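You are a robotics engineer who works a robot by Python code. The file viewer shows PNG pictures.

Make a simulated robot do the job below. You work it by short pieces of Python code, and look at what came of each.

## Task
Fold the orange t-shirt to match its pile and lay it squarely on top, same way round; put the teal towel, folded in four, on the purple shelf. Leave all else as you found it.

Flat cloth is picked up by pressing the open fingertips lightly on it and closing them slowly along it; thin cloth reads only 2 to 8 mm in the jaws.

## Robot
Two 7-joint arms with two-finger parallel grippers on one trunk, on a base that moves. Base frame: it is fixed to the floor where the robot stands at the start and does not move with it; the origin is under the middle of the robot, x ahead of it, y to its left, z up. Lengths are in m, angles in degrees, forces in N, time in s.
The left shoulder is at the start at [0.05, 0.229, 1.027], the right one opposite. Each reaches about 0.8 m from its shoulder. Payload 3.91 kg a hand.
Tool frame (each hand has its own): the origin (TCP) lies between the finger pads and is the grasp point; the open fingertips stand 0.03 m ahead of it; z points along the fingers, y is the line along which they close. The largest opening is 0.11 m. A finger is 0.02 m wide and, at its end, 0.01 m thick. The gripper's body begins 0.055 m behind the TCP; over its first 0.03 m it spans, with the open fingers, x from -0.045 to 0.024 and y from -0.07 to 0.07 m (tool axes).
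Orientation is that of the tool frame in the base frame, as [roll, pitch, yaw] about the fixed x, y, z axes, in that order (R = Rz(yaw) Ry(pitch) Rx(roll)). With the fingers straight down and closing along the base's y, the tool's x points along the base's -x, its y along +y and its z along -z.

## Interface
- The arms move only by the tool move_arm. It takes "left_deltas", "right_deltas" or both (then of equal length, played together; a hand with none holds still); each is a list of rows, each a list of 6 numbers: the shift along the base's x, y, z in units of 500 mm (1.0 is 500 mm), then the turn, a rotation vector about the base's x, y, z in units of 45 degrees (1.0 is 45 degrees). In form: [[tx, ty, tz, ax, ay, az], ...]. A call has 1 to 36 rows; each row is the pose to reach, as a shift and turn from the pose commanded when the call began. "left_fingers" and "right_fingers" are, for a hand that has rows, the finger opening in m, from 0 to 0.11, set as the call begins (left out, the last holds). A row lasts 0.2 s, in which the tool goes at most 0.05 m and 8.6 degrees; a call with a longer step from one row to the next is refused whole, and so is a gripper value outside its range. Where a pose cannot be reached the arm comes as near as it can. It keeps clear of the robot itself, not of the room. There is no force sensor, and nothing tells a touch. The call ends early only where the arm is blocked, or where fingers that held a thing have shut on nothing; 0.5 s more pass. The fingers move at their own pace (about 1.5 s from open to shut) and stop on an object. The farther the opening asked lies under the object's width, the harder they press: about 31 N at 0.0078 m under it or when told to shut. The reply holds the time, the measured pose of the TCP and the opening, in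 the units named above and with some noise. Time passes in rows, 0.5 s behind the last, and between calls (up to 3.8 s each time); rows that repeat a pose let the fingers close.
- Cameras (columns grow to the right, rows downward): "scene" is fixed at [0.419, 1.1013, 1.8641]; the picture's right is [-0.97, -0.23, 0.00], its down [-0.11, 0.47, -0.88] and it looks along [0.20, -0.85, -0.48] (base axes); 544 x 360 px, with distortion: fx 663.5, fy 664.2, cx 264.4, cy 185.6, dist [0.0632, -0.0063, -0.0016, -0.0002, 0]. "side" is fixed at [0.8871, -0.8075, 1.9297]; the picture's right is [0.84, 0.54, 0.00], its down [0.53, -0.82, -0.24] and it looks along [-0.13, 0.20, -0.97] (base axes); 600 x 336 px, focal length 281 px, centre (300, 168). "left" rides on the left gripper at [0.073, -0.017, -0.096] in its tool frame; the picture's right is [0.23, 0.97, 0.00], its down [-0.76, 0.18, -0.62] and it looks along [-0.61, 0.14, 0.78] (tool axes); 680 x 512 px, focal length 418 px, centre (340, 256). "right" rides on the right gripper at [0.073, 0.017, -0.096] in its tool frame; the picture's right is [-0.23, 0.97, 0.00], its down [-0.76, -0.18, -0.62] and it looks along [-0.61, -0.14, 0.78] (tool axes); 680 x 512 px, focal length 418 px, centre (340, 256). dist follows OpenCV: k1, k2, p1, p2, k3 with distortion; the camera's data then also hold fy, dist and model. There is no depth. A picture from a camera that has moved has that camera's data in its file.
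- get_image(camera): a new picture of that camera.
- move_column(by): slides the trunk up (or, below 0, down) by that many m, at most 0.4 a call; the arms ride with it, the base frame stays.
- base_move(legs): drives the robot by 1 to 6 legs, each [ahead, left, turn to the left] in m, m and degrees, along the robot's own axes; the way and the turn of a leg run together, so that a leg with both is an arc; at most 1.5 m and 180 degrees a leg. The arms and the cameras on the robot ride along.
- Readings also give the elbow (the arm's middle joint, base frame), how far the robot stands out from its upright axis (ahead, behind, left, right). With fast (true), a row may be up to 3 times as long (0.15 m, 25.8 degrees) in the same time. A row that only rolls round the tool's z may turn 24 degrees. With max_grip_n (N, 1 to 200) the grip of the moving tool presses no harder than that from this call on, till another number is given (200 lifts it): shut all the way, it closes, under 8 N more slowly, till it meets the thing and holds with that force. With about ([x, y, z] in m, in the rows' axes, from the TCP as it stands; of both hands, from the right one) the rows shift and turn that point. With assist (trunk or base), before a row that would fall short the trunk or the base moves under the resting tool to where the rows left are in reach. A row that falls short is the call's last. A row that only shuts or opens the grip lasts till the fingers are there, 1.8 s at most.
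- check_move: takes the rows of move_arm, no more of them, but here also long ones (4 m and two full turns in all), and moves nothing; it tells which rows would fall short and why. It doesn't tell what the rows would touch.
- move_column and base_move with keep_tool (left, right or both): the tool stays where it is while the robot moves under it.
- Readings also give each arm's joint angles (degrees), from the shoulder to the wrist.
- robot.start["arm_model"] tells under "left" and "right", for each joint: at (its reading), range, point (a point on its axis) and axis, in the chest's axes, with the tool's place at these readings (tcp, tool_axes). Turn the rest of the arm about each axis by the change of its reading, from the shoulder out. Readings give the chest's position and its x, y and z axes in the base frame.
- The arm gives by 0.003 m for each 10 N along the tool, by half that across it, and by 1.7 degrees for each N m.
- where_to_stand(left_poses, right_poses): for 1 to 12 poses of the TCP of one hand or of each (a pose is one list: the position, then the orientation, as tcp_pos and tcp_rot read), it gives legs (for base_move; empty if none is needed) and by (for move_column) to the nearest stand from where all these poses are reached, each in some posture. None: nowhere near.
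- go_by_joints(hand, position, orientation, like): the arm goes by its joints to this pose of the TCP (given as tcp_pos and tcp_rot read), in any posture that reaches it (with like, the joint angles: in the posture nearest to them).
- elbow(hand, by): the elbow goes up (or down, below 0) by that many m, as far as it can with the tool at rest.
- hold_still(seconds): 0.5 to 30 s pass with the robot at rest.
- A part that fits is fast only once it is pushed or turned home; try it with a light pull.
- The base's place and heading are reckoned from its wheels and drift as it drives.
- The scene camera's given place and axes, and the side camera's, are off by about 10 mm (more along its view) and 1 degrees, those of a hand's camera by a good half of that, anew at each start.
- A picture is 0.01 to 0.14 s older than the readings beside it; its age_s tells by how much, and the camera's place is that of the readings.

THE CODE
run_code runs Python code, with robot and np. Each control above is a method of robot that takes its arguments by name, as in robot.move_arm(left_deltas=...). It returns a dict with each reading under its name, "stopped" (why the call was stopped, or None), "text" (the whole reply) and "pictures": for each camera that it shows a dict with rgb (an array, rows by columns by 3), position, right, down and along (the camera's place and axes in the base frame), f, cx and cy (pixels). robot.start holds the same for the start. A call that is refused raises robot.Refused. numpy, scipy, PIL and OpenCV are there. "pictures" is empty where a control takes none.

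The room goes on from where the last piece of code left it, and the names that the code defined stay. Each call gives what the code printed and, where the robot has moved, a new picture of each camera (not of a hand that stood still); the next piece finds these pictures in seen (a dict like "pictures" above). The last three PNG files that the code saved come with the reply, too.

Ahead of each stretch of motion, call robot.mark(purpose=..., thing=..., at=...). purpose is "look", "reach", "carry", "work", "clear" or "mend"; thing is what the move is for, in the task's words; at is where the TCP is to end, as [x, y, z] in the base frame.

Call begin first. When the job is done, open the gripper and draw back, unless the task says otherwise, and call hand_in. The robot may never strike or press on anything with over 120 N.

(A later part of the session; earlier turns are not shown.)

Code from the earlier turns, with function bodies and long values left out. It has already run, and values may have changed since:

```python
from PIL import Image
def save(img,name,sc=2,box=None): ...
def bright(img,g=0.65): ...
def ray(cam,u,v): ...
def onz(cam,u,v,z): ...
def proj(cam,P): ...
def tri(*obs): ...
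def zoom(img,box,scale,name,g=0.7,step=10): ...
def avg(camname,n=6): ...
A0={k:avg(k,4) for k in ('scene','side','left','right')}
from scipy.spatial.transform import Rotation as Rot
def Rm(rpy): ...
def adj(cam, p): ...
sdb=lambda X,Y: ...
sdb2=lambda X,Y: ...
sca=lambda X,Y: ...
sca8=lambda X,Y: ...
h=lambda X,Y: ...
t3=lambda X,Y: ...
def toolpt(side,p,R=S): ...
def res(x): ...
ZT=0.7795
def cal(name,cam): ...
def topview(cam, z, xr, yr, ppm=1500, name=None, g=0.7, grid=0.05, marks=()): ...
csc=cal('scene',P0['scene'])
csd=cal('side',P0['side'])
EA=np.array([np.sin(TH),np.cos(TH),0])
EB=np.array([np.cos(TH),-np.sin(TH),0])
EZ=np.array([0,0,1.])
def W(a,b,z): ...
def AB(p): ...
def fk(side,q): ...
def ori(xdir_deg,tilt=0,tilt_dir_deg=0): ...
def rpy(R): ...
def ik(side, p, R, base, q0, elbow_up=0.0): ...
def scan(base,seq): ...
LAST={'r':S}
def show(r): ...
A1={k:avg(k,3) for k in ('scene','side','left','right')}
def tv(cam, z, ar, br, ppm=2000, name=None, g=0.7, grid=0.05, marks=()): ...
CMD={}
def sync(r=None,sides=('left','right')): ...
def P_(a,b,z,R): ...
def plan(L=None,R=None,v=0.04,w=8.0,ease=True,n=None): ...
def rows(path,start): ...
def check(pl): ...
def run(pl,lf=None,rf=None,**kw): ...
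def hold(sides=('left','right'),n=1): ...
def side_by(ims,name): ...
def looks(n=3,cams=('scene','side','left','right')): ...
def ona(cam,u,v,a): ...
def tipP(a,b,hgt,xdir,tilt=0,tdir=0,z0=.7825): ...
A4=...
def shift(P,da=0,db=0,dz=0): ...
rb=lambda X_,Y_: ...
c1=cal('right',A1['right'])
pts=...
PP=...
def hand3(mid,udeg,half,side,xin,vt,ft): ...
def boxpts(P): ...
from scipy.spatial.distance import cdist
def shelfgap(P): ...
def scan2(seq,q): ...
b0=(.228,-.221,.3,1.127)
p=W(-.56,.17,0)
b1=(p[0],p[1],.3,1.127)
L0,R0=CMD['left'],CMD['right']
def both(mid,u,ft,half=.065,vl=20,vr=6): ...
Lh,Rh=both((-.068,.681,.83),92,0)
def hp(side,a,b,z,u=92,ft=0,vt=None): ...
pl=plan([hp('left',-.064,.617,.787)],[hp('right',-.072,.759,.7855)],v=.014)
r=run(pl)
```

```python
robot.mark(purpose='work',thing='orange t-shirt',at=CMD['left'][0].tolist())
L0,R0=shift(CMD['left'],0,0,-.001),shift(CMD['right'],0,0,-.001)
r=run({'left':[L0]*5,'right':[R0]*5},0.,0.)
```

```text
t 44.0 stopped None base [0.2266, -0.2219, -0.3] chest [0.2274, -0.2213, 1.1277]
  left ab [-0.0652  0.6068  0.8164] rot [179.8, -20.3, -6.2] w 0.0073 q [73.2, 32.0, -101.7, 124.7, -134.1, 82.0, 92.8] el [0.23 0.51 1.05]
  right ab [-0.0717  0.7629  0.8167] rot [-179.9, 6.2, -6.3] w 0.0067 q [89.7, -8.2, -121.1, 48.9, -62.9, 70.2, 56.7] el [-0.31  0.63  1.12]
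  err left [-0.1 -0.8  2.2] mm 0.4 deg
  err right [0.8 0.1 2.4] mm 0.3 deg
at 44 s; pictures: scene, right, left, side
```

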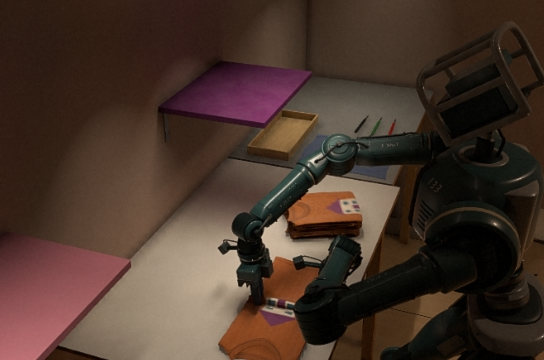

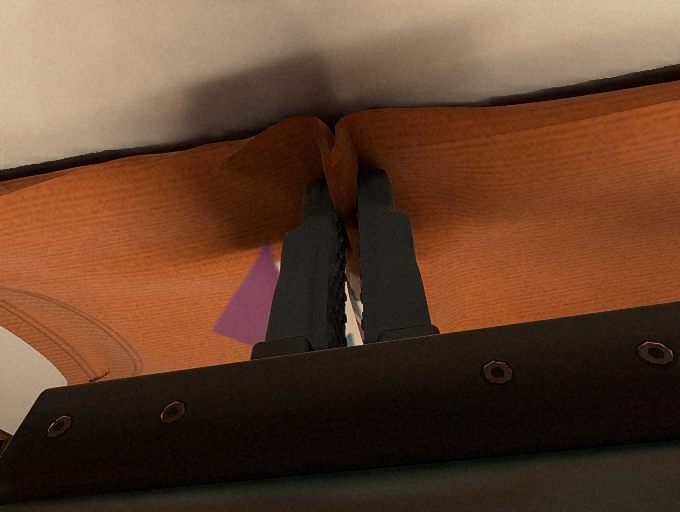

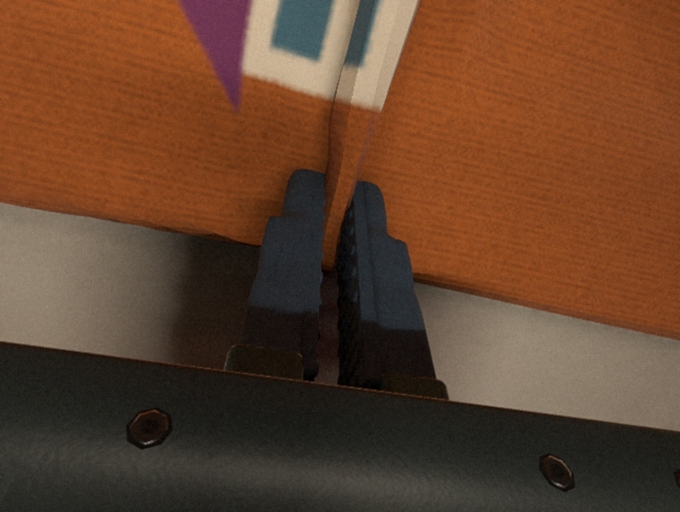

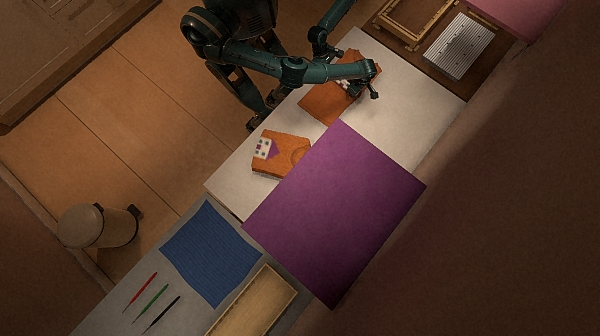

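```python
def tipof(P): return P[0]+.03*P[1][:,2]
G0={'left':CMD['left'],'right':CMD['right']}; M0=(tipof(G0['left'])+tipof(G0['right']))/2; print(AB(M0))
dirv=lambda t:np.cos(np.radians(t))*EB+np.sin(np.radians(t))*EA
def pair(a,b,z,u,ft,slack=0.0,U0=92):
    Q=Rot.from_rotvec(np.cross(-EZ,dirv(u))*np.radians(ft)).as_matrix()@Rot.from_rotvec(EZ*np.radians(u-U0)).as_matrix()
    out=[]
    for s,sg in(('left',1),('right',-1)):
        p,R=G0[s]; out.append((W(a,b,z)+Q@(p-M0)-sg*slack/2*dirv(u+90),Q@R))
    return out
def plan2(keys,**k): return plan([x[0] for x in keys],[x[1] for x in keys],**k)
robot.mark(purpose='work',thing='orange t-shirt',at=pair(-.075,.688,1.03,92,0)[0][0].tolist())
pl=plan2([pair(-.068,.688,.90,92,0),pair(-.075,.688,1.03,92,0)],v=.022)
r=check(pl)
if 'every row' in r['text']:
    r=run(pl)
    A9=looks(); zoom(A9['scene']['rgb'],(160,130,420,360),5,'a.png',g=.55); zoom(A9['side']['rgb'],(270,10,420,150),8,'b.png')
```

```text
[-0.068   0.688   0.7853]
13 rows: every row is in reach
t 47.1 stopped None base [0.2266, -0.2218, -0.3] chest [0.2281, -0.221, 1.1268]
  left ab [-0.0715  0.6072  1.0598] rot [-180.0, -20.1, -6.4] w 0.0072 q [101.3, 30.3, -77.2, 125.9, -91.4, 99.1, 88.8] el [0.22 0.52 1.19]
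  right ab [-0.0788  0.7625  1.0597] rot [-179.7, 6.1, -6.2] w 0.0067 q [113.9, -4.1, -110.6, 51.9, -52.5, 91.7, 57.1] el [-0.33  0.61  1.24]
  err left [ 0.4 -0.2  0.9] mm 0.3 deg
  err right [0.4 0.  0.6] mm 0.3 deg
at 49 s; pictures: scene, right, left, side, a.png, b.png
```

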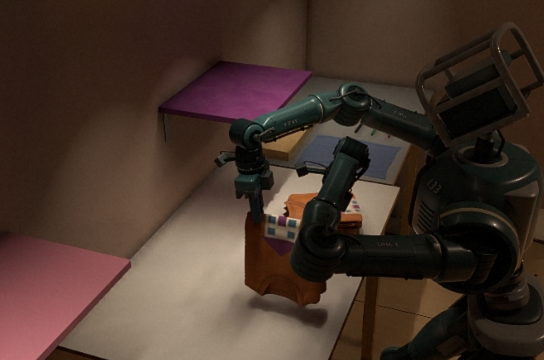

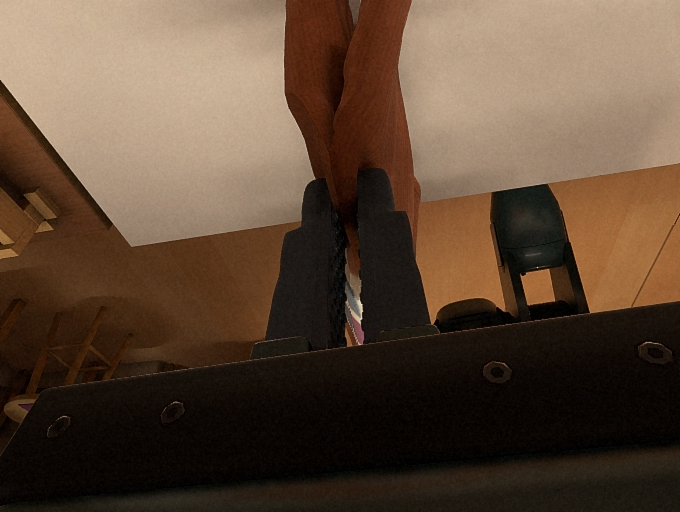

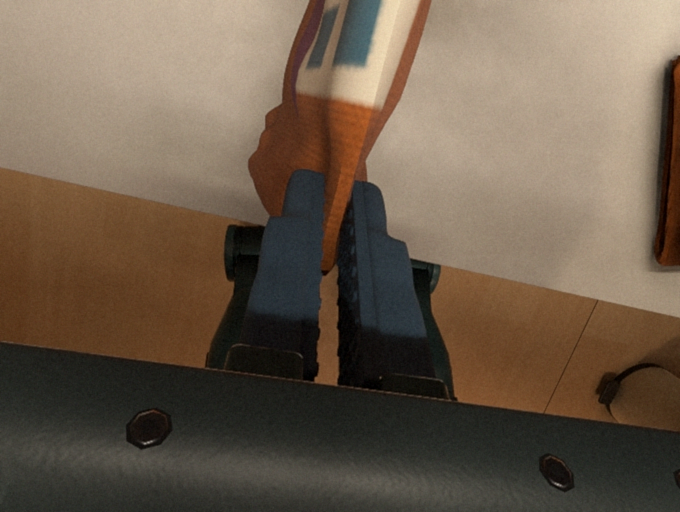

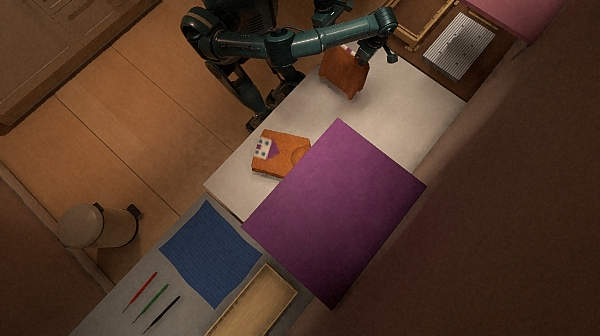

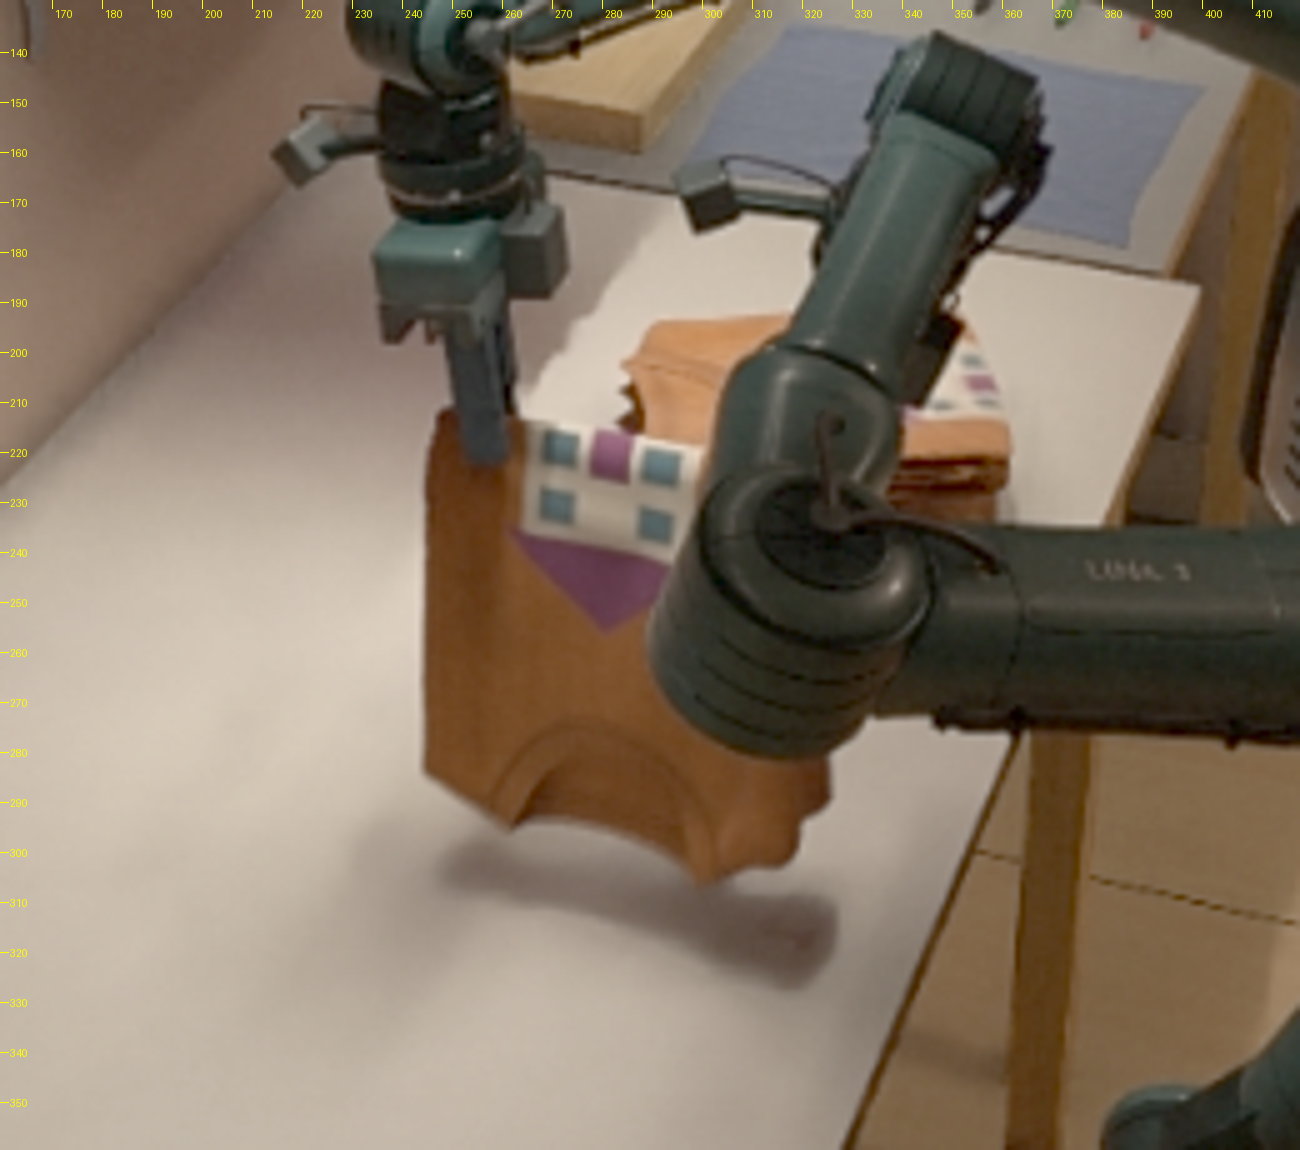

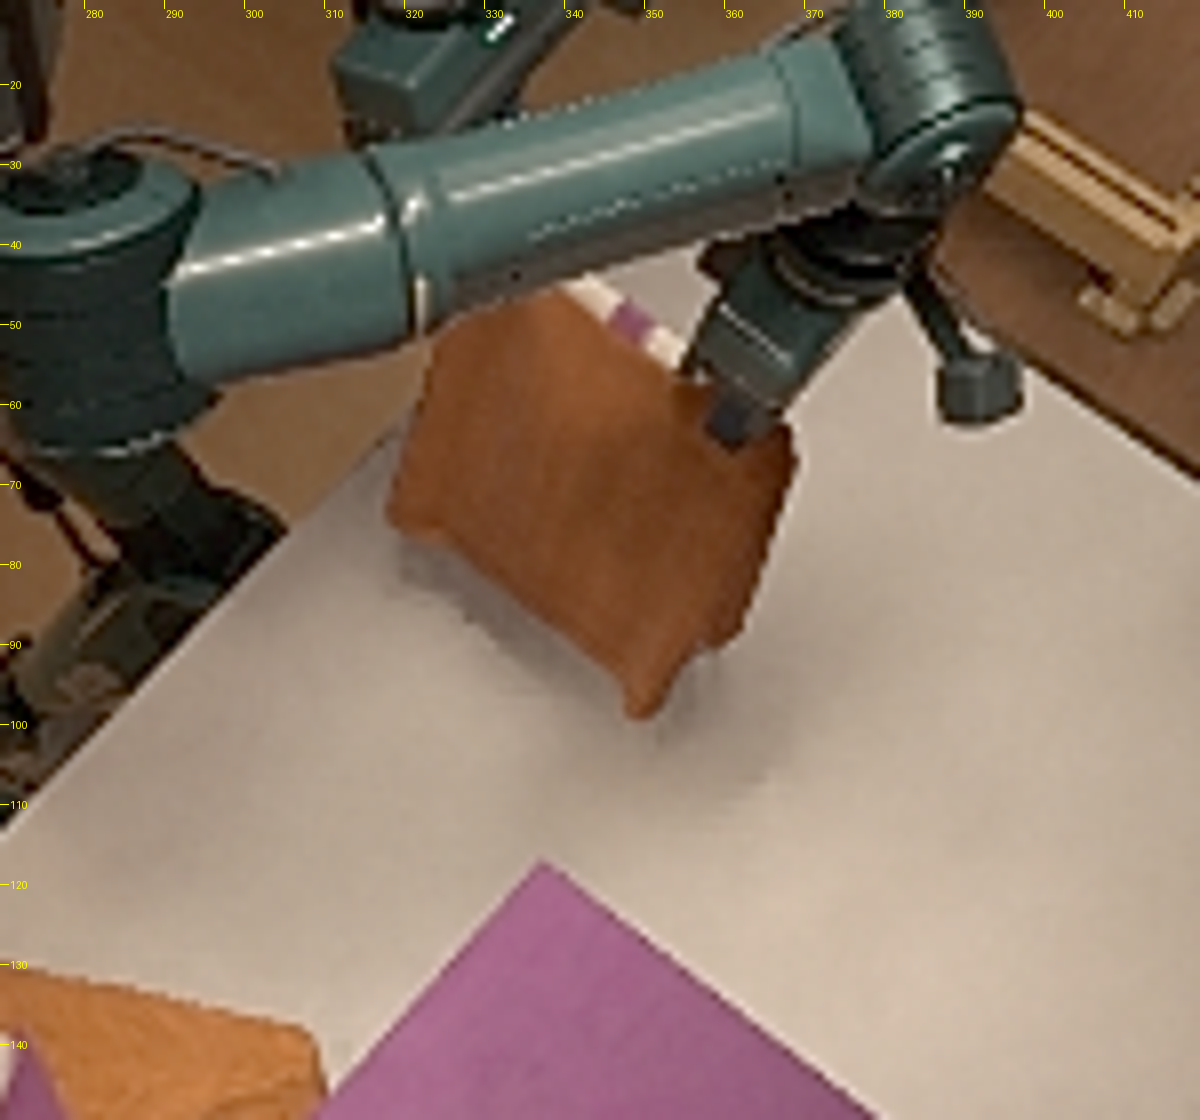

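```python
s5=lambda X_,Y_:(160+X_/5,130+Y_/5)
for n,uv,a in(('neckF',(512,830),-.06),('neckN',(706,888),-.055),('shF',(424,770),-.06),('shN',(793,865),-.05),('hemN',(831,800),-.09),('topF',(428,470),-.07),('roof',(606,631),-.06),('tipR',(483,464),-.07)):
    print(n,ona(csc,*s5(*uv),a))
s8=lambda X_,Y_:(270+X_/8,10+Y_/8)
print('hem near',tri((csc,*s5(831,800)),(csd,*s8(386,517))))
for n,uv in(('hemN',(386,517)),('hemF',(650,720)),('shF',(742,632))): print(n,AB(onz(csd,*s8(*uv),.835)))
keys=[pair(-.085,.725,1.065,60,22,.003),pair(-.107,.765,1.085,25,50,.004)]
pl=plan2(keys,v=.025,w=7); r=check(pl)
print(min(shelfgap(b) for b in pl['right']))
for da in np.linspace(0,1,6):
    Lp,Rp=[shift(x,-.373*da,-.086*da) for x in keys[-1]]; print(round(shelfgap(Lp),3),round(shelfgap(Rp),3),end=' | ')
for ft in(45,55,60):
    Lp,Rp=pair(-.437,.79,1.05,25,ft); print(ft,round(shelfgap(Lp),3),round(shelfgap(Rp),3),AB(tipof(Rp)))
```

```text
neckF [-0.06    0.7396  0.8115]
neckN [-0.055   0.6362  0.8088]
shF [-0.06    0.7865  0.8361]
shN [-0.05    0.5915  0.8398]
hemN [-0.09    0.5848  0.8511]
topF [-0.07    0.7844  1.0082]
roof [-0.06    0.6904  0.9447]
tipR [-0.07    0.7561  1.0179]
hem near (array([ 0.5683, -0.1923,  0.8348]), [0.00039910546195806834, 0.00039910546195795395])
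hemN [-0.1104  0.5894  0.835 ]
hemF [-0.1123  0.7729  0.835 ]
shF [-0.04    0.7781  0.835 ]
14 rows: every row is in reach
0.07315834216557737
0.276 0.081 | 0.235 0.079 | 0.213 0.094 | 0.197 0.11 | 0.2 0.126 | 0.216 0.143 | 45 0.093 0.018 [-0.5029  0.8163  1.0449]
55 0.11 0.034 [-0.5025  0.8171  1.0443]
60 0.118 0.041 [-0.5023  0.8176  1.044 ]
at 49 s; pictures: scene, side
```

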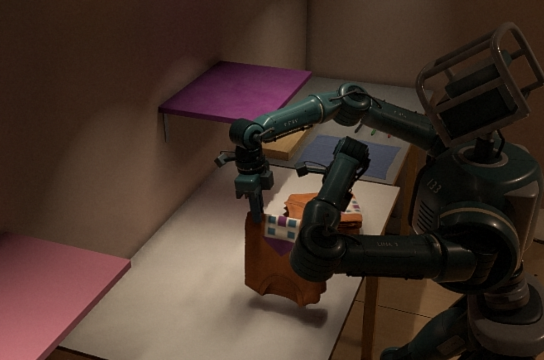

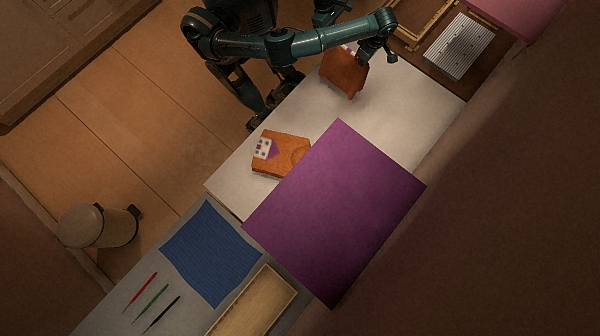

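```python
print('bin',onz(csd,360/3,690/3,0.0),onz(csd,405/3,630/3,0.02))
robot.mark(purpose='carry',thing='orange t-shirt',at=pair(-.48,.68,1.085,25,50)[0][0].tolist())
r=run(pl)
if not r['stopped']:
    r=show(robot.base_move(legs=[[-.138,-.357,0]])); sync()
    A10=looks(); zoom(A10['scene']['rgb'],(220,60,460,280),5.5,'a.png',g=.55); zoom(A10['side']['rgb'],(180,70,340,220),8,'b.png')
```

```text
bin [-0.179 -1.427  0.   ] [-0.1709 -1.2656  0.02  ]
t 52.1 stopped None base [0.2266, -0.2218, -0.3] chest [0.2278, -0.2209, 1.1263]
  left ab [-0.0422  0.7157  1.1085] rot [-128.4, -12.6, -88.9] w 0.0069 q [108.2, 37.3, -88.6, 124.9, -123.1, 82.9, 8.1] el [0.25 0.49 1.21]
  right ab [-0.183   0.7711  1.0994] rot [-129.6, 3.8, -68.6] w 0.0065 q [136.7, 32.2, -125.7, 116.6, -109.2, 39.7, 168.7] el [-0.53  0.55  1.31]
  err left [ 0.6  0.6 -0.1] mm 0.3 deg
  err right [-0.3  0.4  0.7] mm 0.3 deg
t 56.2 stopped None base [0.0886, -0.5917, -1.0] chest [0.0869, -0.5875, 1.1261]
  left ab [-0.4317  0.6292  1.1087] rot [-128.4, -12.6, -89.5] w 0.0069 q [108.3, 37.2, -88.6, 124.9, -123.0, 83.0, 8.3] el [-0.14  0.41  1.21]
  right ab [-0.5728  0.6843  1.0987] rot [-129.7, 4.1, -69.2] w 0.0065 q [136.5, 32.4, -125.7, 116.4, -108.9, 39.3, 168.2] el [-0.92  0.46  1.31]
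at 58 s; pictures: scene, right, left, side, a.png, b.png
```

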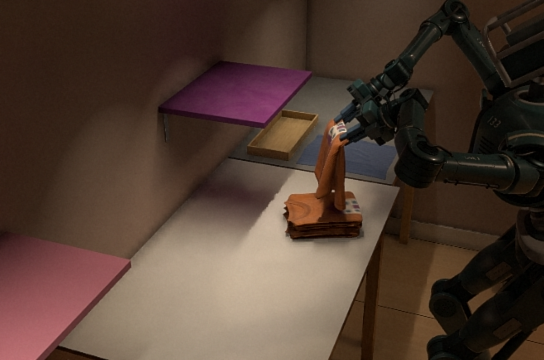

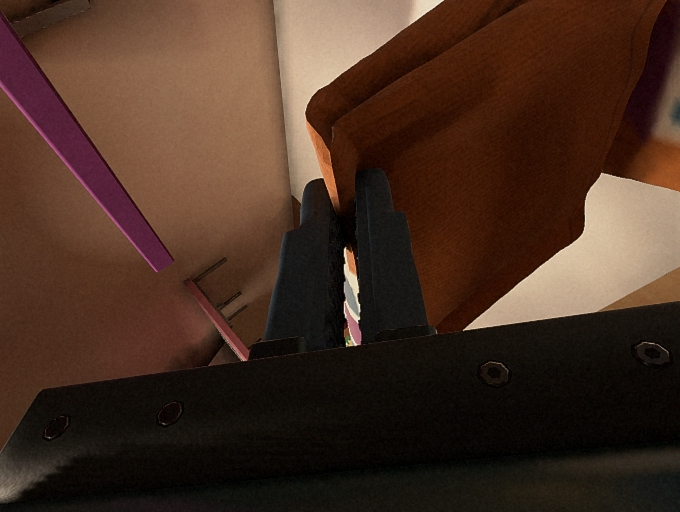

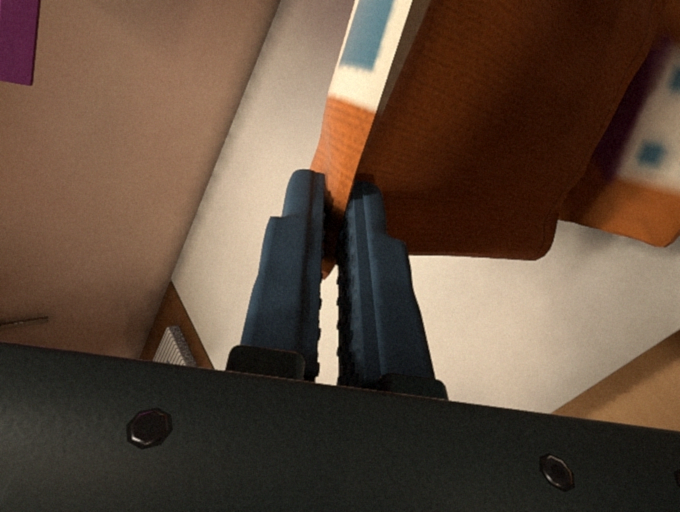

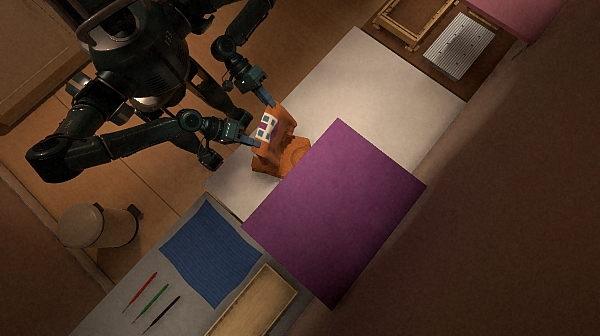

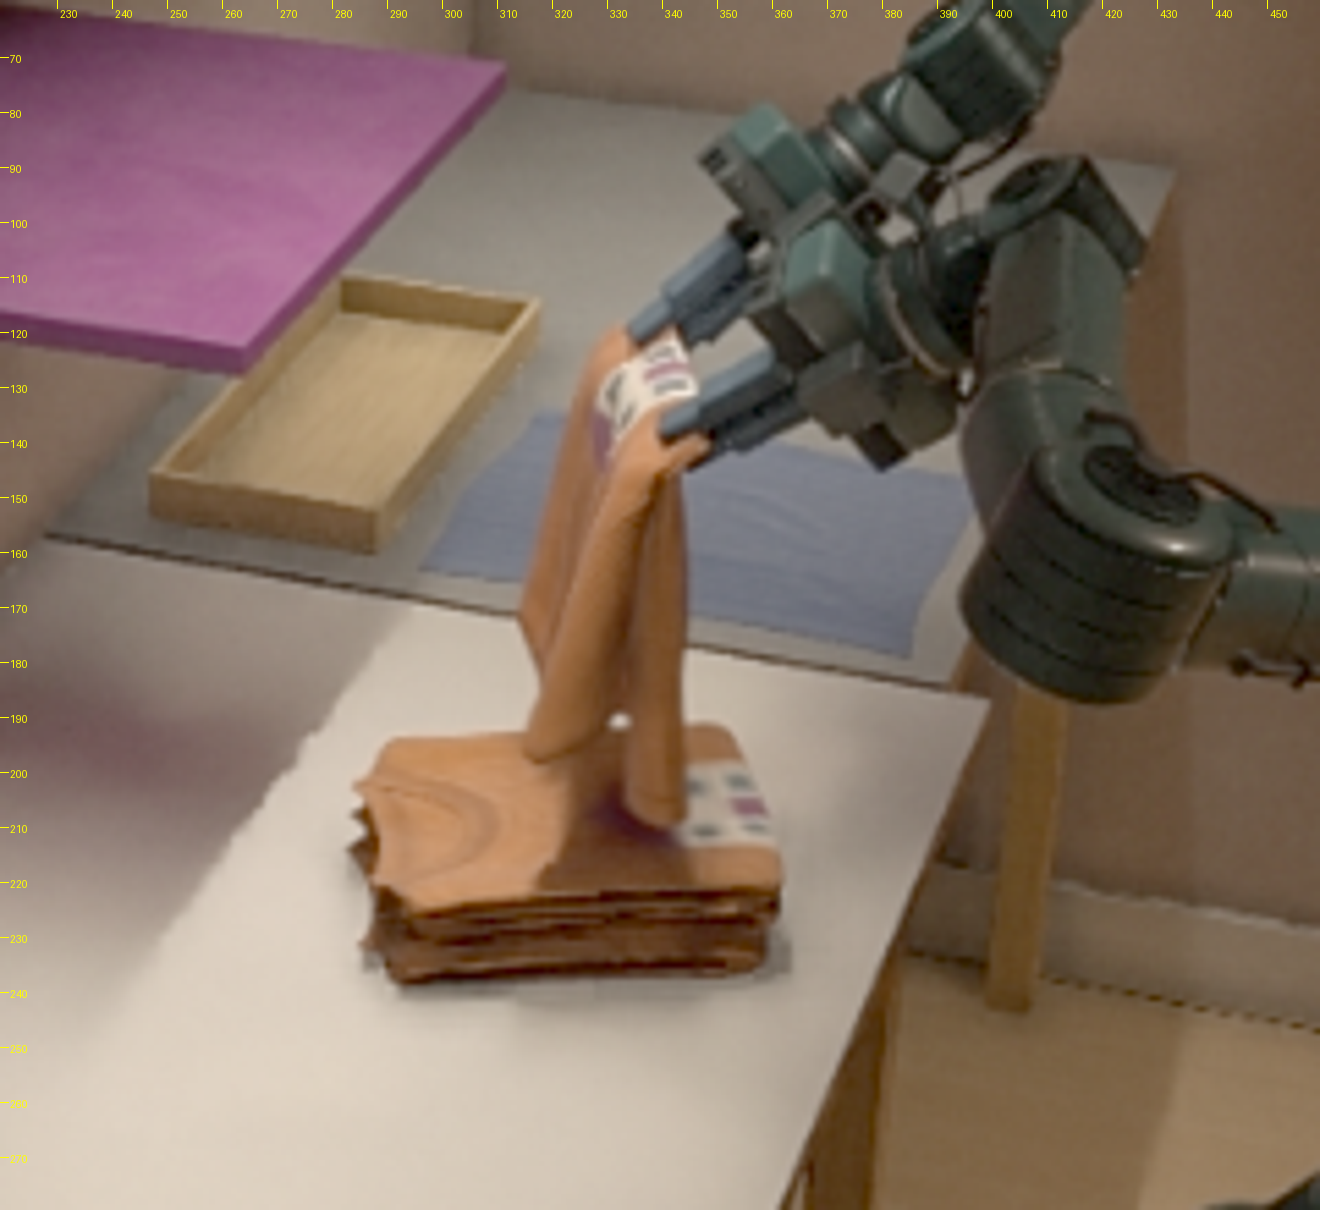

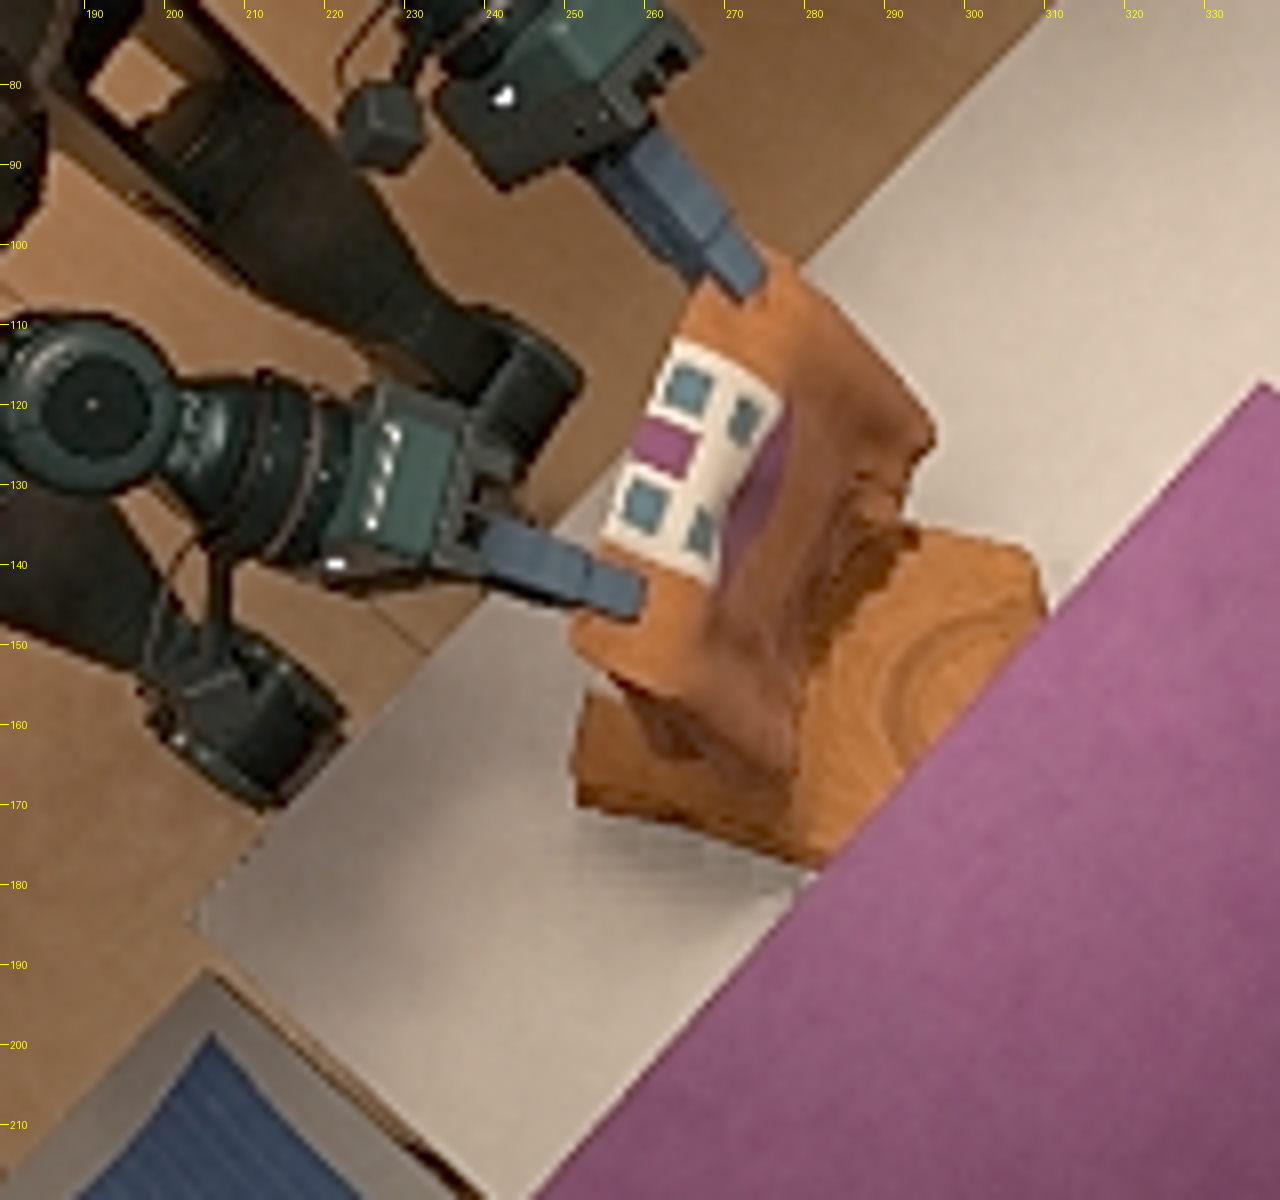

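```python
UP=24.7; PC=W(-.5225,.6185,0)   # middle of the pile's near edge
def UV(p): d=np.array(p)-PC; return np.array([d@dirv(UP),d@dirv(UP+90),p[2]])
def WU(u,v,z): return PC+u*dirv(UP)+v*dirv(UP+90)+z*EZ
s55=lambda X_,Y_:(220+X_/5.5,60+Y_/5.5); s8=lambda X_,Y_:(180+X_/8,70+Y_/8)
r=LAST['r']
for n,a,b in(('tipL',(664,425),(755,287)),('tipR',(633,331),(640,600)),('shL',(528,750),(935,437)),('shR',(520,620),(790,785)),('door',(662,370),(665,447))):
    p,e=tri((csc,*s55(*a)),(csd,*s8(*b))); print(n,UV(p),np.round(e,4))
for s in('left','right'):
    P=CMD[s]; up=1 if P[1][2,1]>0 else -1
    print(s,'told upper tip',UV(P[0]+P[1]@[0,up*.011,.03]),'tip',UV(tipof(P)))
def onv(cam,u,v,vv):
    o,d=ray(cam,u,v); t=(vv-(o-PC)@dirv(UP+90))/(d@dirv(UP+90)); return UV(o+t*d)
for vv in(.09,.1): print('hemL',onv(csc,*s55(680,818),vv),onv(csc,*s55(630,810),vv-.02))
print('hemR',UV(onz(csd,*s8(685,757),.895)))
for n in PP: print(n,UV(W(*PP[n])))
for n,p in(('nl',(-.445,.583)),('nr',(-.6,.654)),('fl',(-.363,.752)),('fr',(-.523,.824)),('nkl',(-.385,.783)),('nkr',(-.47,.825))): print(n,UV(W(*p,.836)))
# shelf edge and pile as the hand cameras see them
cl,cr=cal('left',A10['left']),cal('right',A10['right'])
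print('shelf corner low, predicted',proj(cr,[W(-.344,.839,1.1265),W(-.344,.839,1.1466)]),proj(cl,[W(-.344,.839,1.1265),W(-.344,.839,1.1466)]))
print('pile window L cam',UV(onz(cl,652,153,.836)),'near-left',UV(onz(cl,668,246,.836)))
```

```text
tipL [0.0717 0.0744 1.1   ] [0.0004 0.0004]
tipR [ 0.0658 -0.0603  1.0903] [0.0001 0.0001]
shL [0.1361 0.0987 0.9336] [0.0007 0.0007]
shR [ 0.117  -0.0769  0.9129] [0.0006 0.0006]
door [0.0589 0.0008 1.0959] [0.002 0.002]
left told upper tip [0.0762 0.0676 1.0989] tip [0.0691 0.0676 1.0905]
right told upper tip [ 0.0687 -0.0702  1.088 ] tip [ 0.0616 -0.0701  1.0796]
hemL [0.0558 0.09   0.8843] [0.0782 0.07   0.878 ]
hemL [0.0578 0.1    0.8905] [0.08   0.08   0.8842]
hemR [ 0.062  -0.0736  0.895 ]
near_left [-0.0021  0.084   0.836 ]
near_right [-0.001  -0.0808  0.836 ]
far_left [0.1835 0.0921 0.836 ]
far_right [ 0.1826 -0.0802  0.836 ]
neckL [0.2024 0.0575 0.836 ]
neckR [ 0.2017 -0.0373  0.836 ]
w_ll [0.0015 0.027  0.836 ]
w_lr [ 0.0021 -0.0205  0.836 ]
w_ul [0.0281 0.0281 0.836 ]
w_ur [ 0.0276 -0.0183  0.836 ]
roof [0.0886 0.005  0.836 ]
nl [0.0001 0.0852 0.836 ]
nr [-0.0001 -0.0852  0.836 ]
fl [0.1879 0.0891 0.836 ]
fr [ 0.1865 -0.0863  0.836 ]
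nkl [0.2069 0.0562 0.836 ]
nkr [ 0.2095 -0.0386  0.836 ]
shelf corner low, predicted [[183.0167 271.5041]
 [162.7871 285.5067]] [[ 42.2613 102.993 ]
 [ -2.7021  95.9967]]
pile window L cam [0.0313 0.0195 0.836 ] near-left [0.0012 0.0751 0.836 ]
at 58 s; pictures: none, as the robot has not moved
```

```python
OFF=np.array([.004,-.008,0])  # told minus true, in pile axes
def lay(u,hgt,ft,v=.002,half=.0685):
    p=AB(WU(u+OFF[0],v+OFF[1],.836+hgt))
    return hand3(p,UP,half,'left',-90,20,ft),hand3(p,UP,half,'right',-90,6,ft)
k1=[lay(.13,.235,54),lay(.188,.215,57),lay(.188,.195,57),lay(.15,.17,55),lay(.105,.125,52)]
k2=[lay(.06,.075,50),lay(.025,.036,48),lay(.007,.018,48)]
pl=plan2(k1+k2,v=.02,w=6); r=check(pl)
print(np.round([shelfgap(shift(b,.0056,-.007)) for b in pl['right']],3))
print(np.round([cdist(boxpts(a),boxpts(b)).min() for a,b in zip(pl['left'],pl['right'])],3))
```

```text
22 rows: every row is in reach
[0.144 0.13  0.113 0.097 0.079 0.058 0.041 0.037 0.039 0.055 0.073 0.088 0.104 0.12  0.137 0.155 0.173 0.19  0.208 0.226 0.241 0.248]
[0.053 0.053 0.053 0.052 0.052 0.052 0.052 0.052 0.052 0.052 0.052 0.052 0.052 0.052 0.052 0.052 0.052 0.052 0.052 0.052 0.052 0.052]
at 58 s; pictures: scene, side
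```

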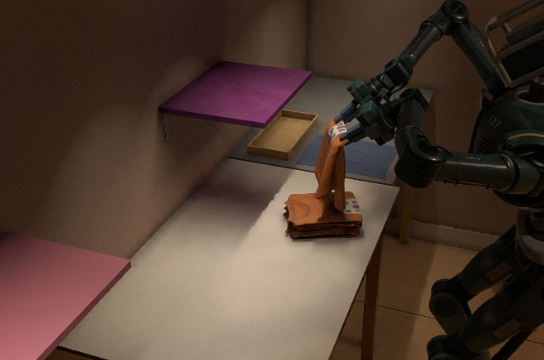

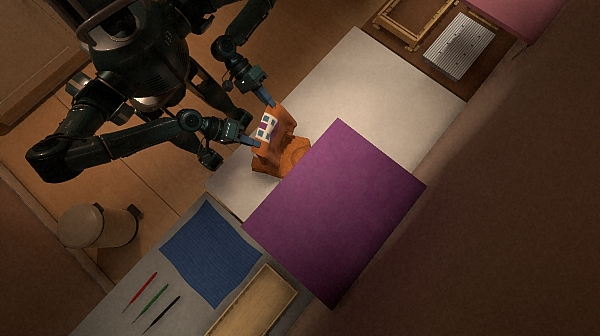

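```python
robot.mark(purpose='carry',thing='orange t-shirt',at=k2[-1][0][0].tolist())
r=run(plan2(k1[:3],v=.018,w=6))
A11=looks(); zoom(A11['scene']['rgb'],(220,90,420,260),7,'a.png',g=.55); zoom(A11['side']['rgb'],(200,80,340,200),9,'b.png')
```

```text
t 60.2 stopped None base [0.0886, -0.5919, -1.0] chest [0.0867, -0.5879, 1.1265]
  left ab [-0.3865  0.7413  1.0467] rot [-121.2, -10.8, -90.5] w 0.0069 q [97.5, 37.7, -96.0, 107.9, -142.5, 65.9, 1.4] el [-0.13  0.42  1.16]
  right ab [-0.5242  0.802   1.047 ] rot [-122.6, 3.1, -68.2] w 0.0065 q [107.0, 25.9, -109.4, 90.5, -126.1, 38.9, 159.2] el [-0.87  0.54  1.2 ]
  err left [ 0.2 -0.5  0.3] mm 0.2 deg
  err right [-0.8 -0.8 -0.2] mm 0.3 deg
at 61 s; pictures: scene, right, left, side, a.png, b.png
```

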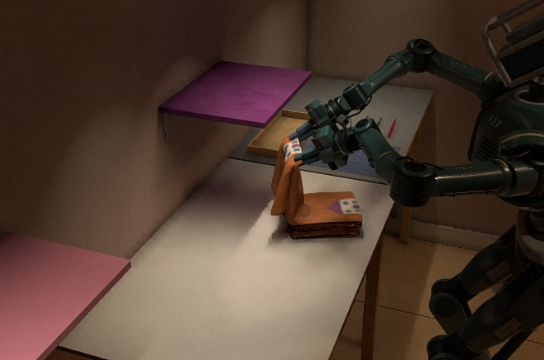

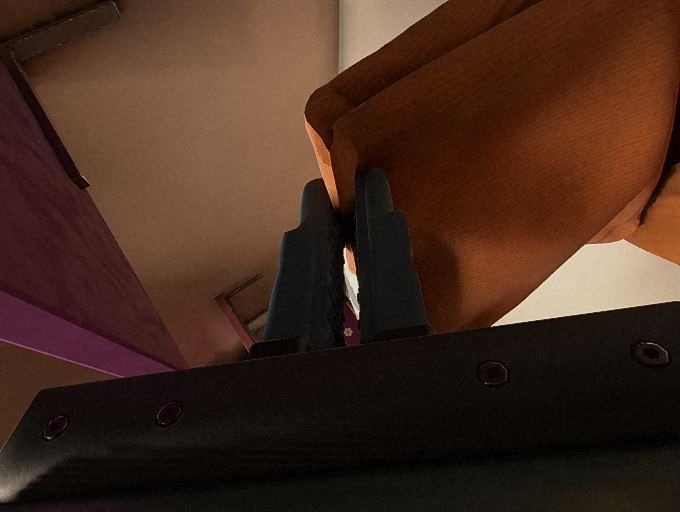

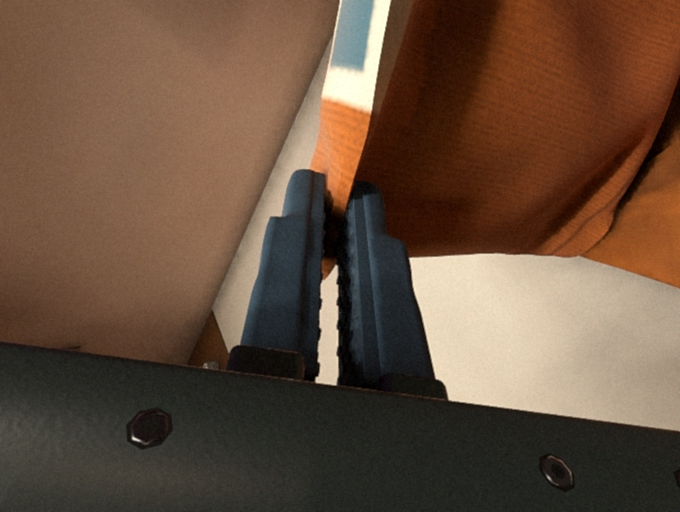

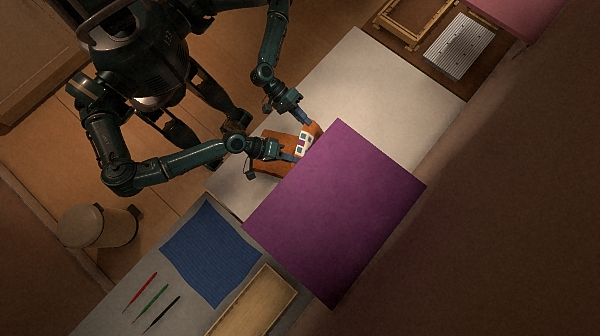

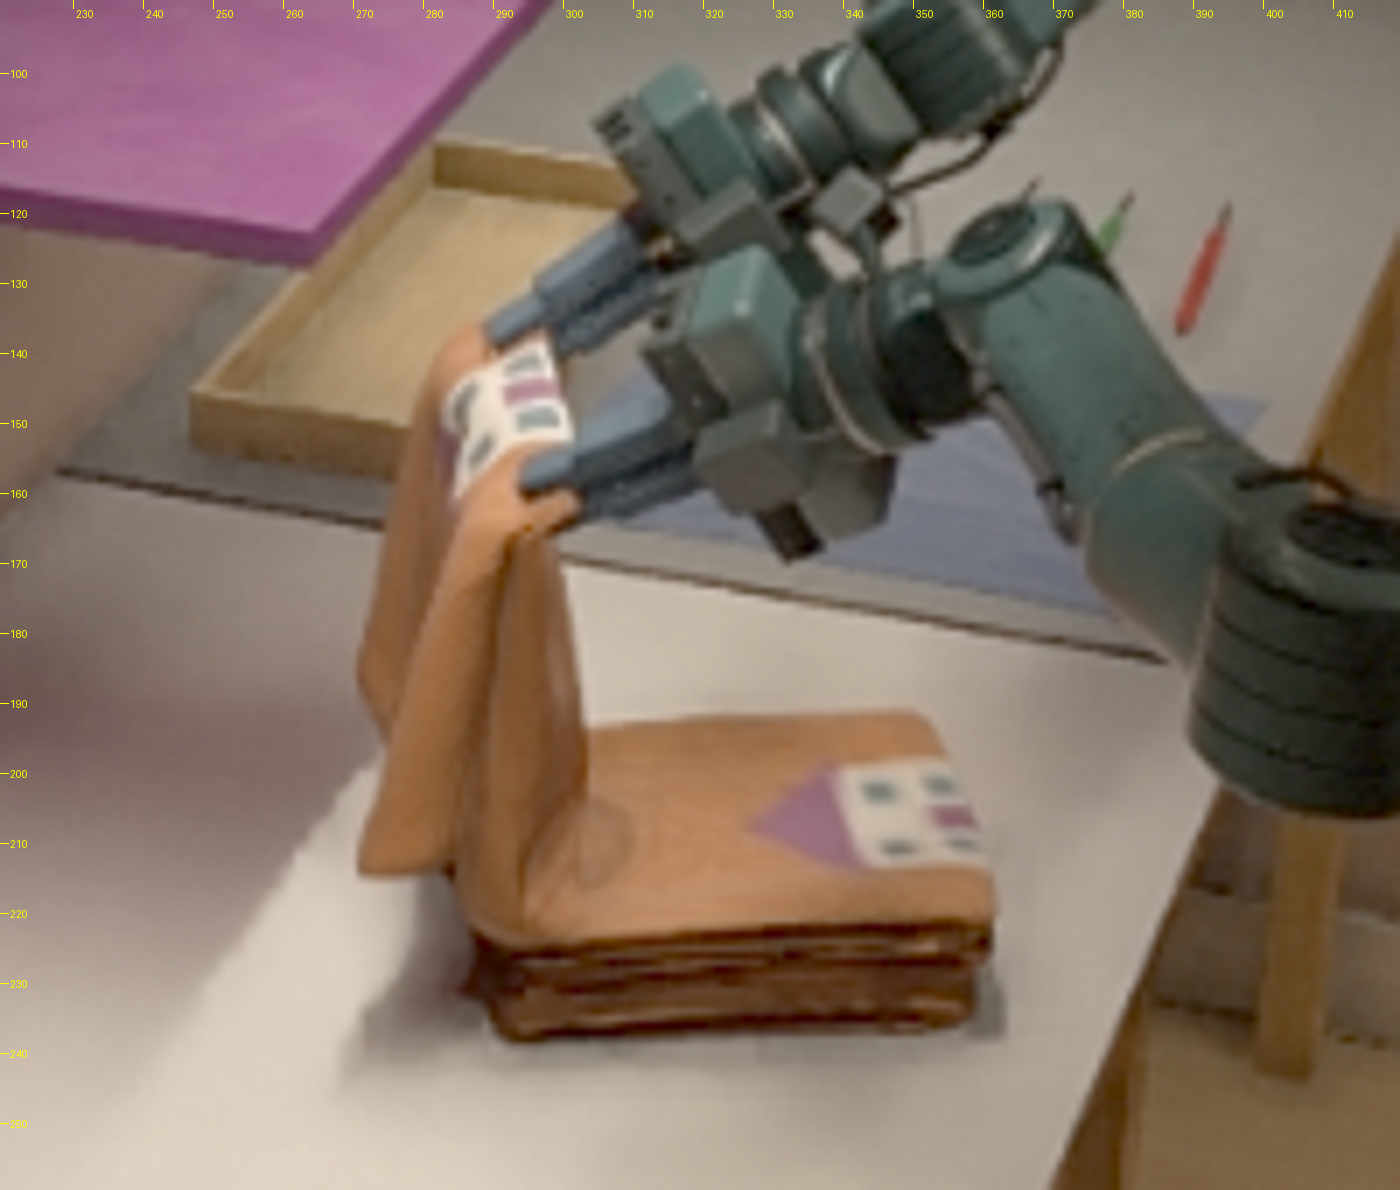

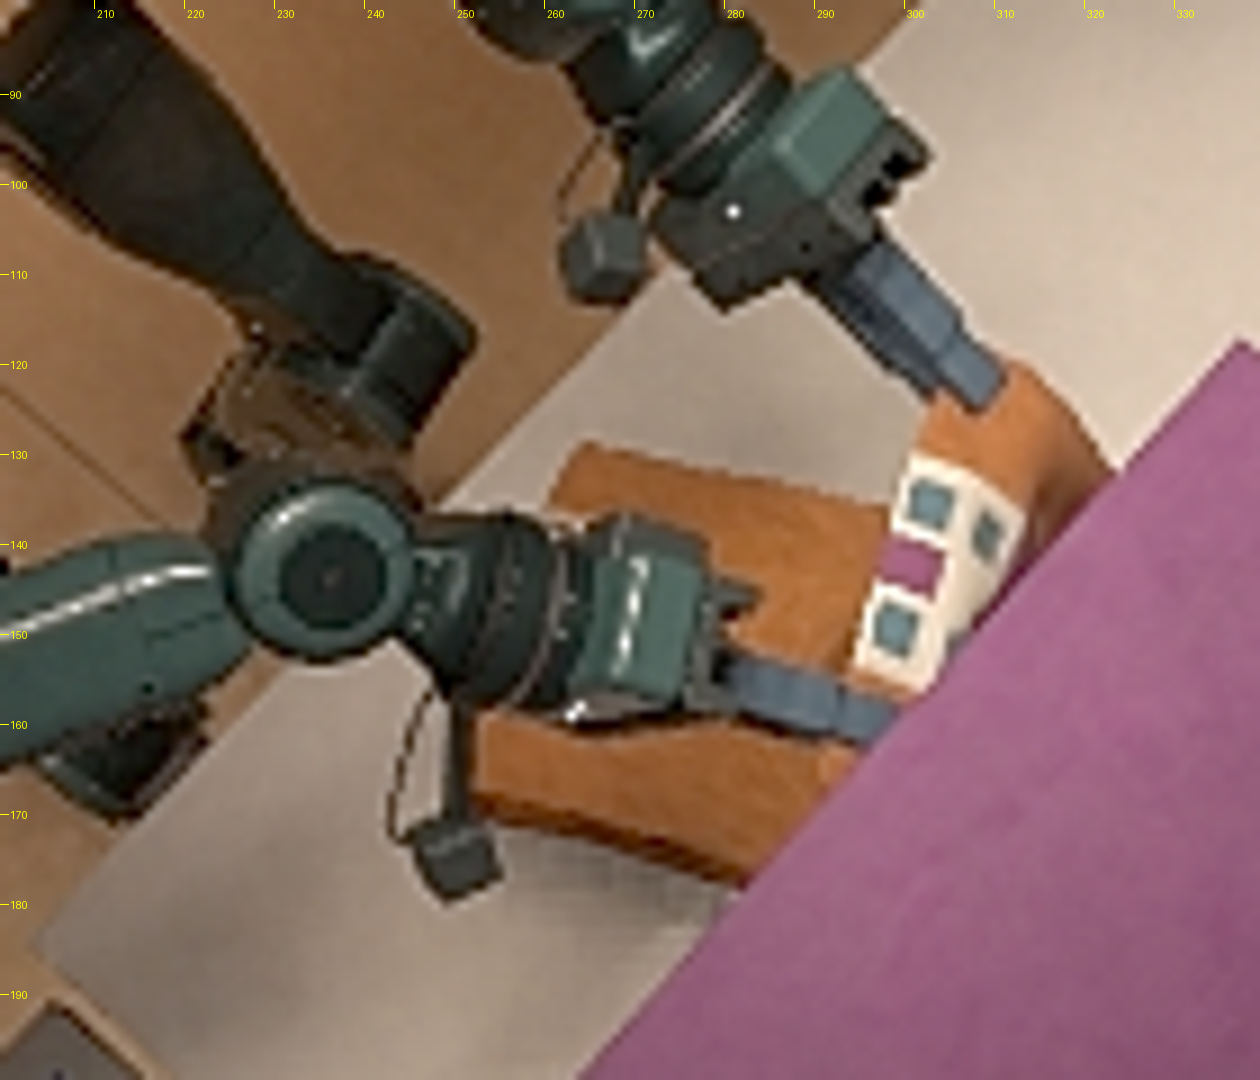

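```python
s7=lambda X_,Y_:(220+X_/7,90+Y_/7)
for uv in((530,935),(470,925),(545,850),(585,790)): print(uv,UV(onz(csc,*s7(*uv),.838)))
cl,cr=cal('left',A11['left']),cal('right',A11['right'])
for uv in((550,256),(585,250),(612,228),(640,175),(665,130),(679,100)): print('L',uv,UV(onz(cl,*uv,.838))-OFF)
for uv in((592,243),(625,238),(640,220),(660,180),(672,140),(679,100)): print('R',uv,UV(onz(cr,*uv,.838))-OFF)
side_by([Image.fromarray(bright(A11['left']['rgb'],.55)).crop((380,0,680,330)).resize((750,825),Image.BICUBIC),Image.fromarray(bright(A11['right']['rgb'],.55)).crop((380,0,680,330)).resize((750,825),Image.BICUBIC)],'a.png')
```

```text
(530, 935) [0.1905 0.0851 0.838 ]
(470, 925) [0.2142 0.0757 0.838 ]
(545, 850) [0.1773 0.0199 0.838 ]
(585, 790) [ 0.155  -0.0276  0.838 ]
L (550, 256) [0.1943 0.0983 0.838 ]
L (585, 250) [0.1762 0.0871 0.838 ]
L (612, 228) [0.1674 0.0699 0.838 ]
L (640, 175) [0.1652 0.0379 0.838 ]
L (665, 130) [0.163  0.0129 0.838 ]
L (679, 100) [ 0.1627 -0.0025  0.838 ]
R (592, 243) [0.1918 0.0986 0.838 ]
R (625, 238) [0.1715 0.0801 0.838 ]
R (640, 220) [0.1665 0.0606 0.838 ]
R (660, 180) [0.1638 0.0272 0.838 ]
R (672, 140) [0.1653 0.0007 0.838 ]
R (679, 100) [ 0.1687 -0.0218  0.838 ]
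at 61 s; pictures: a.png
```

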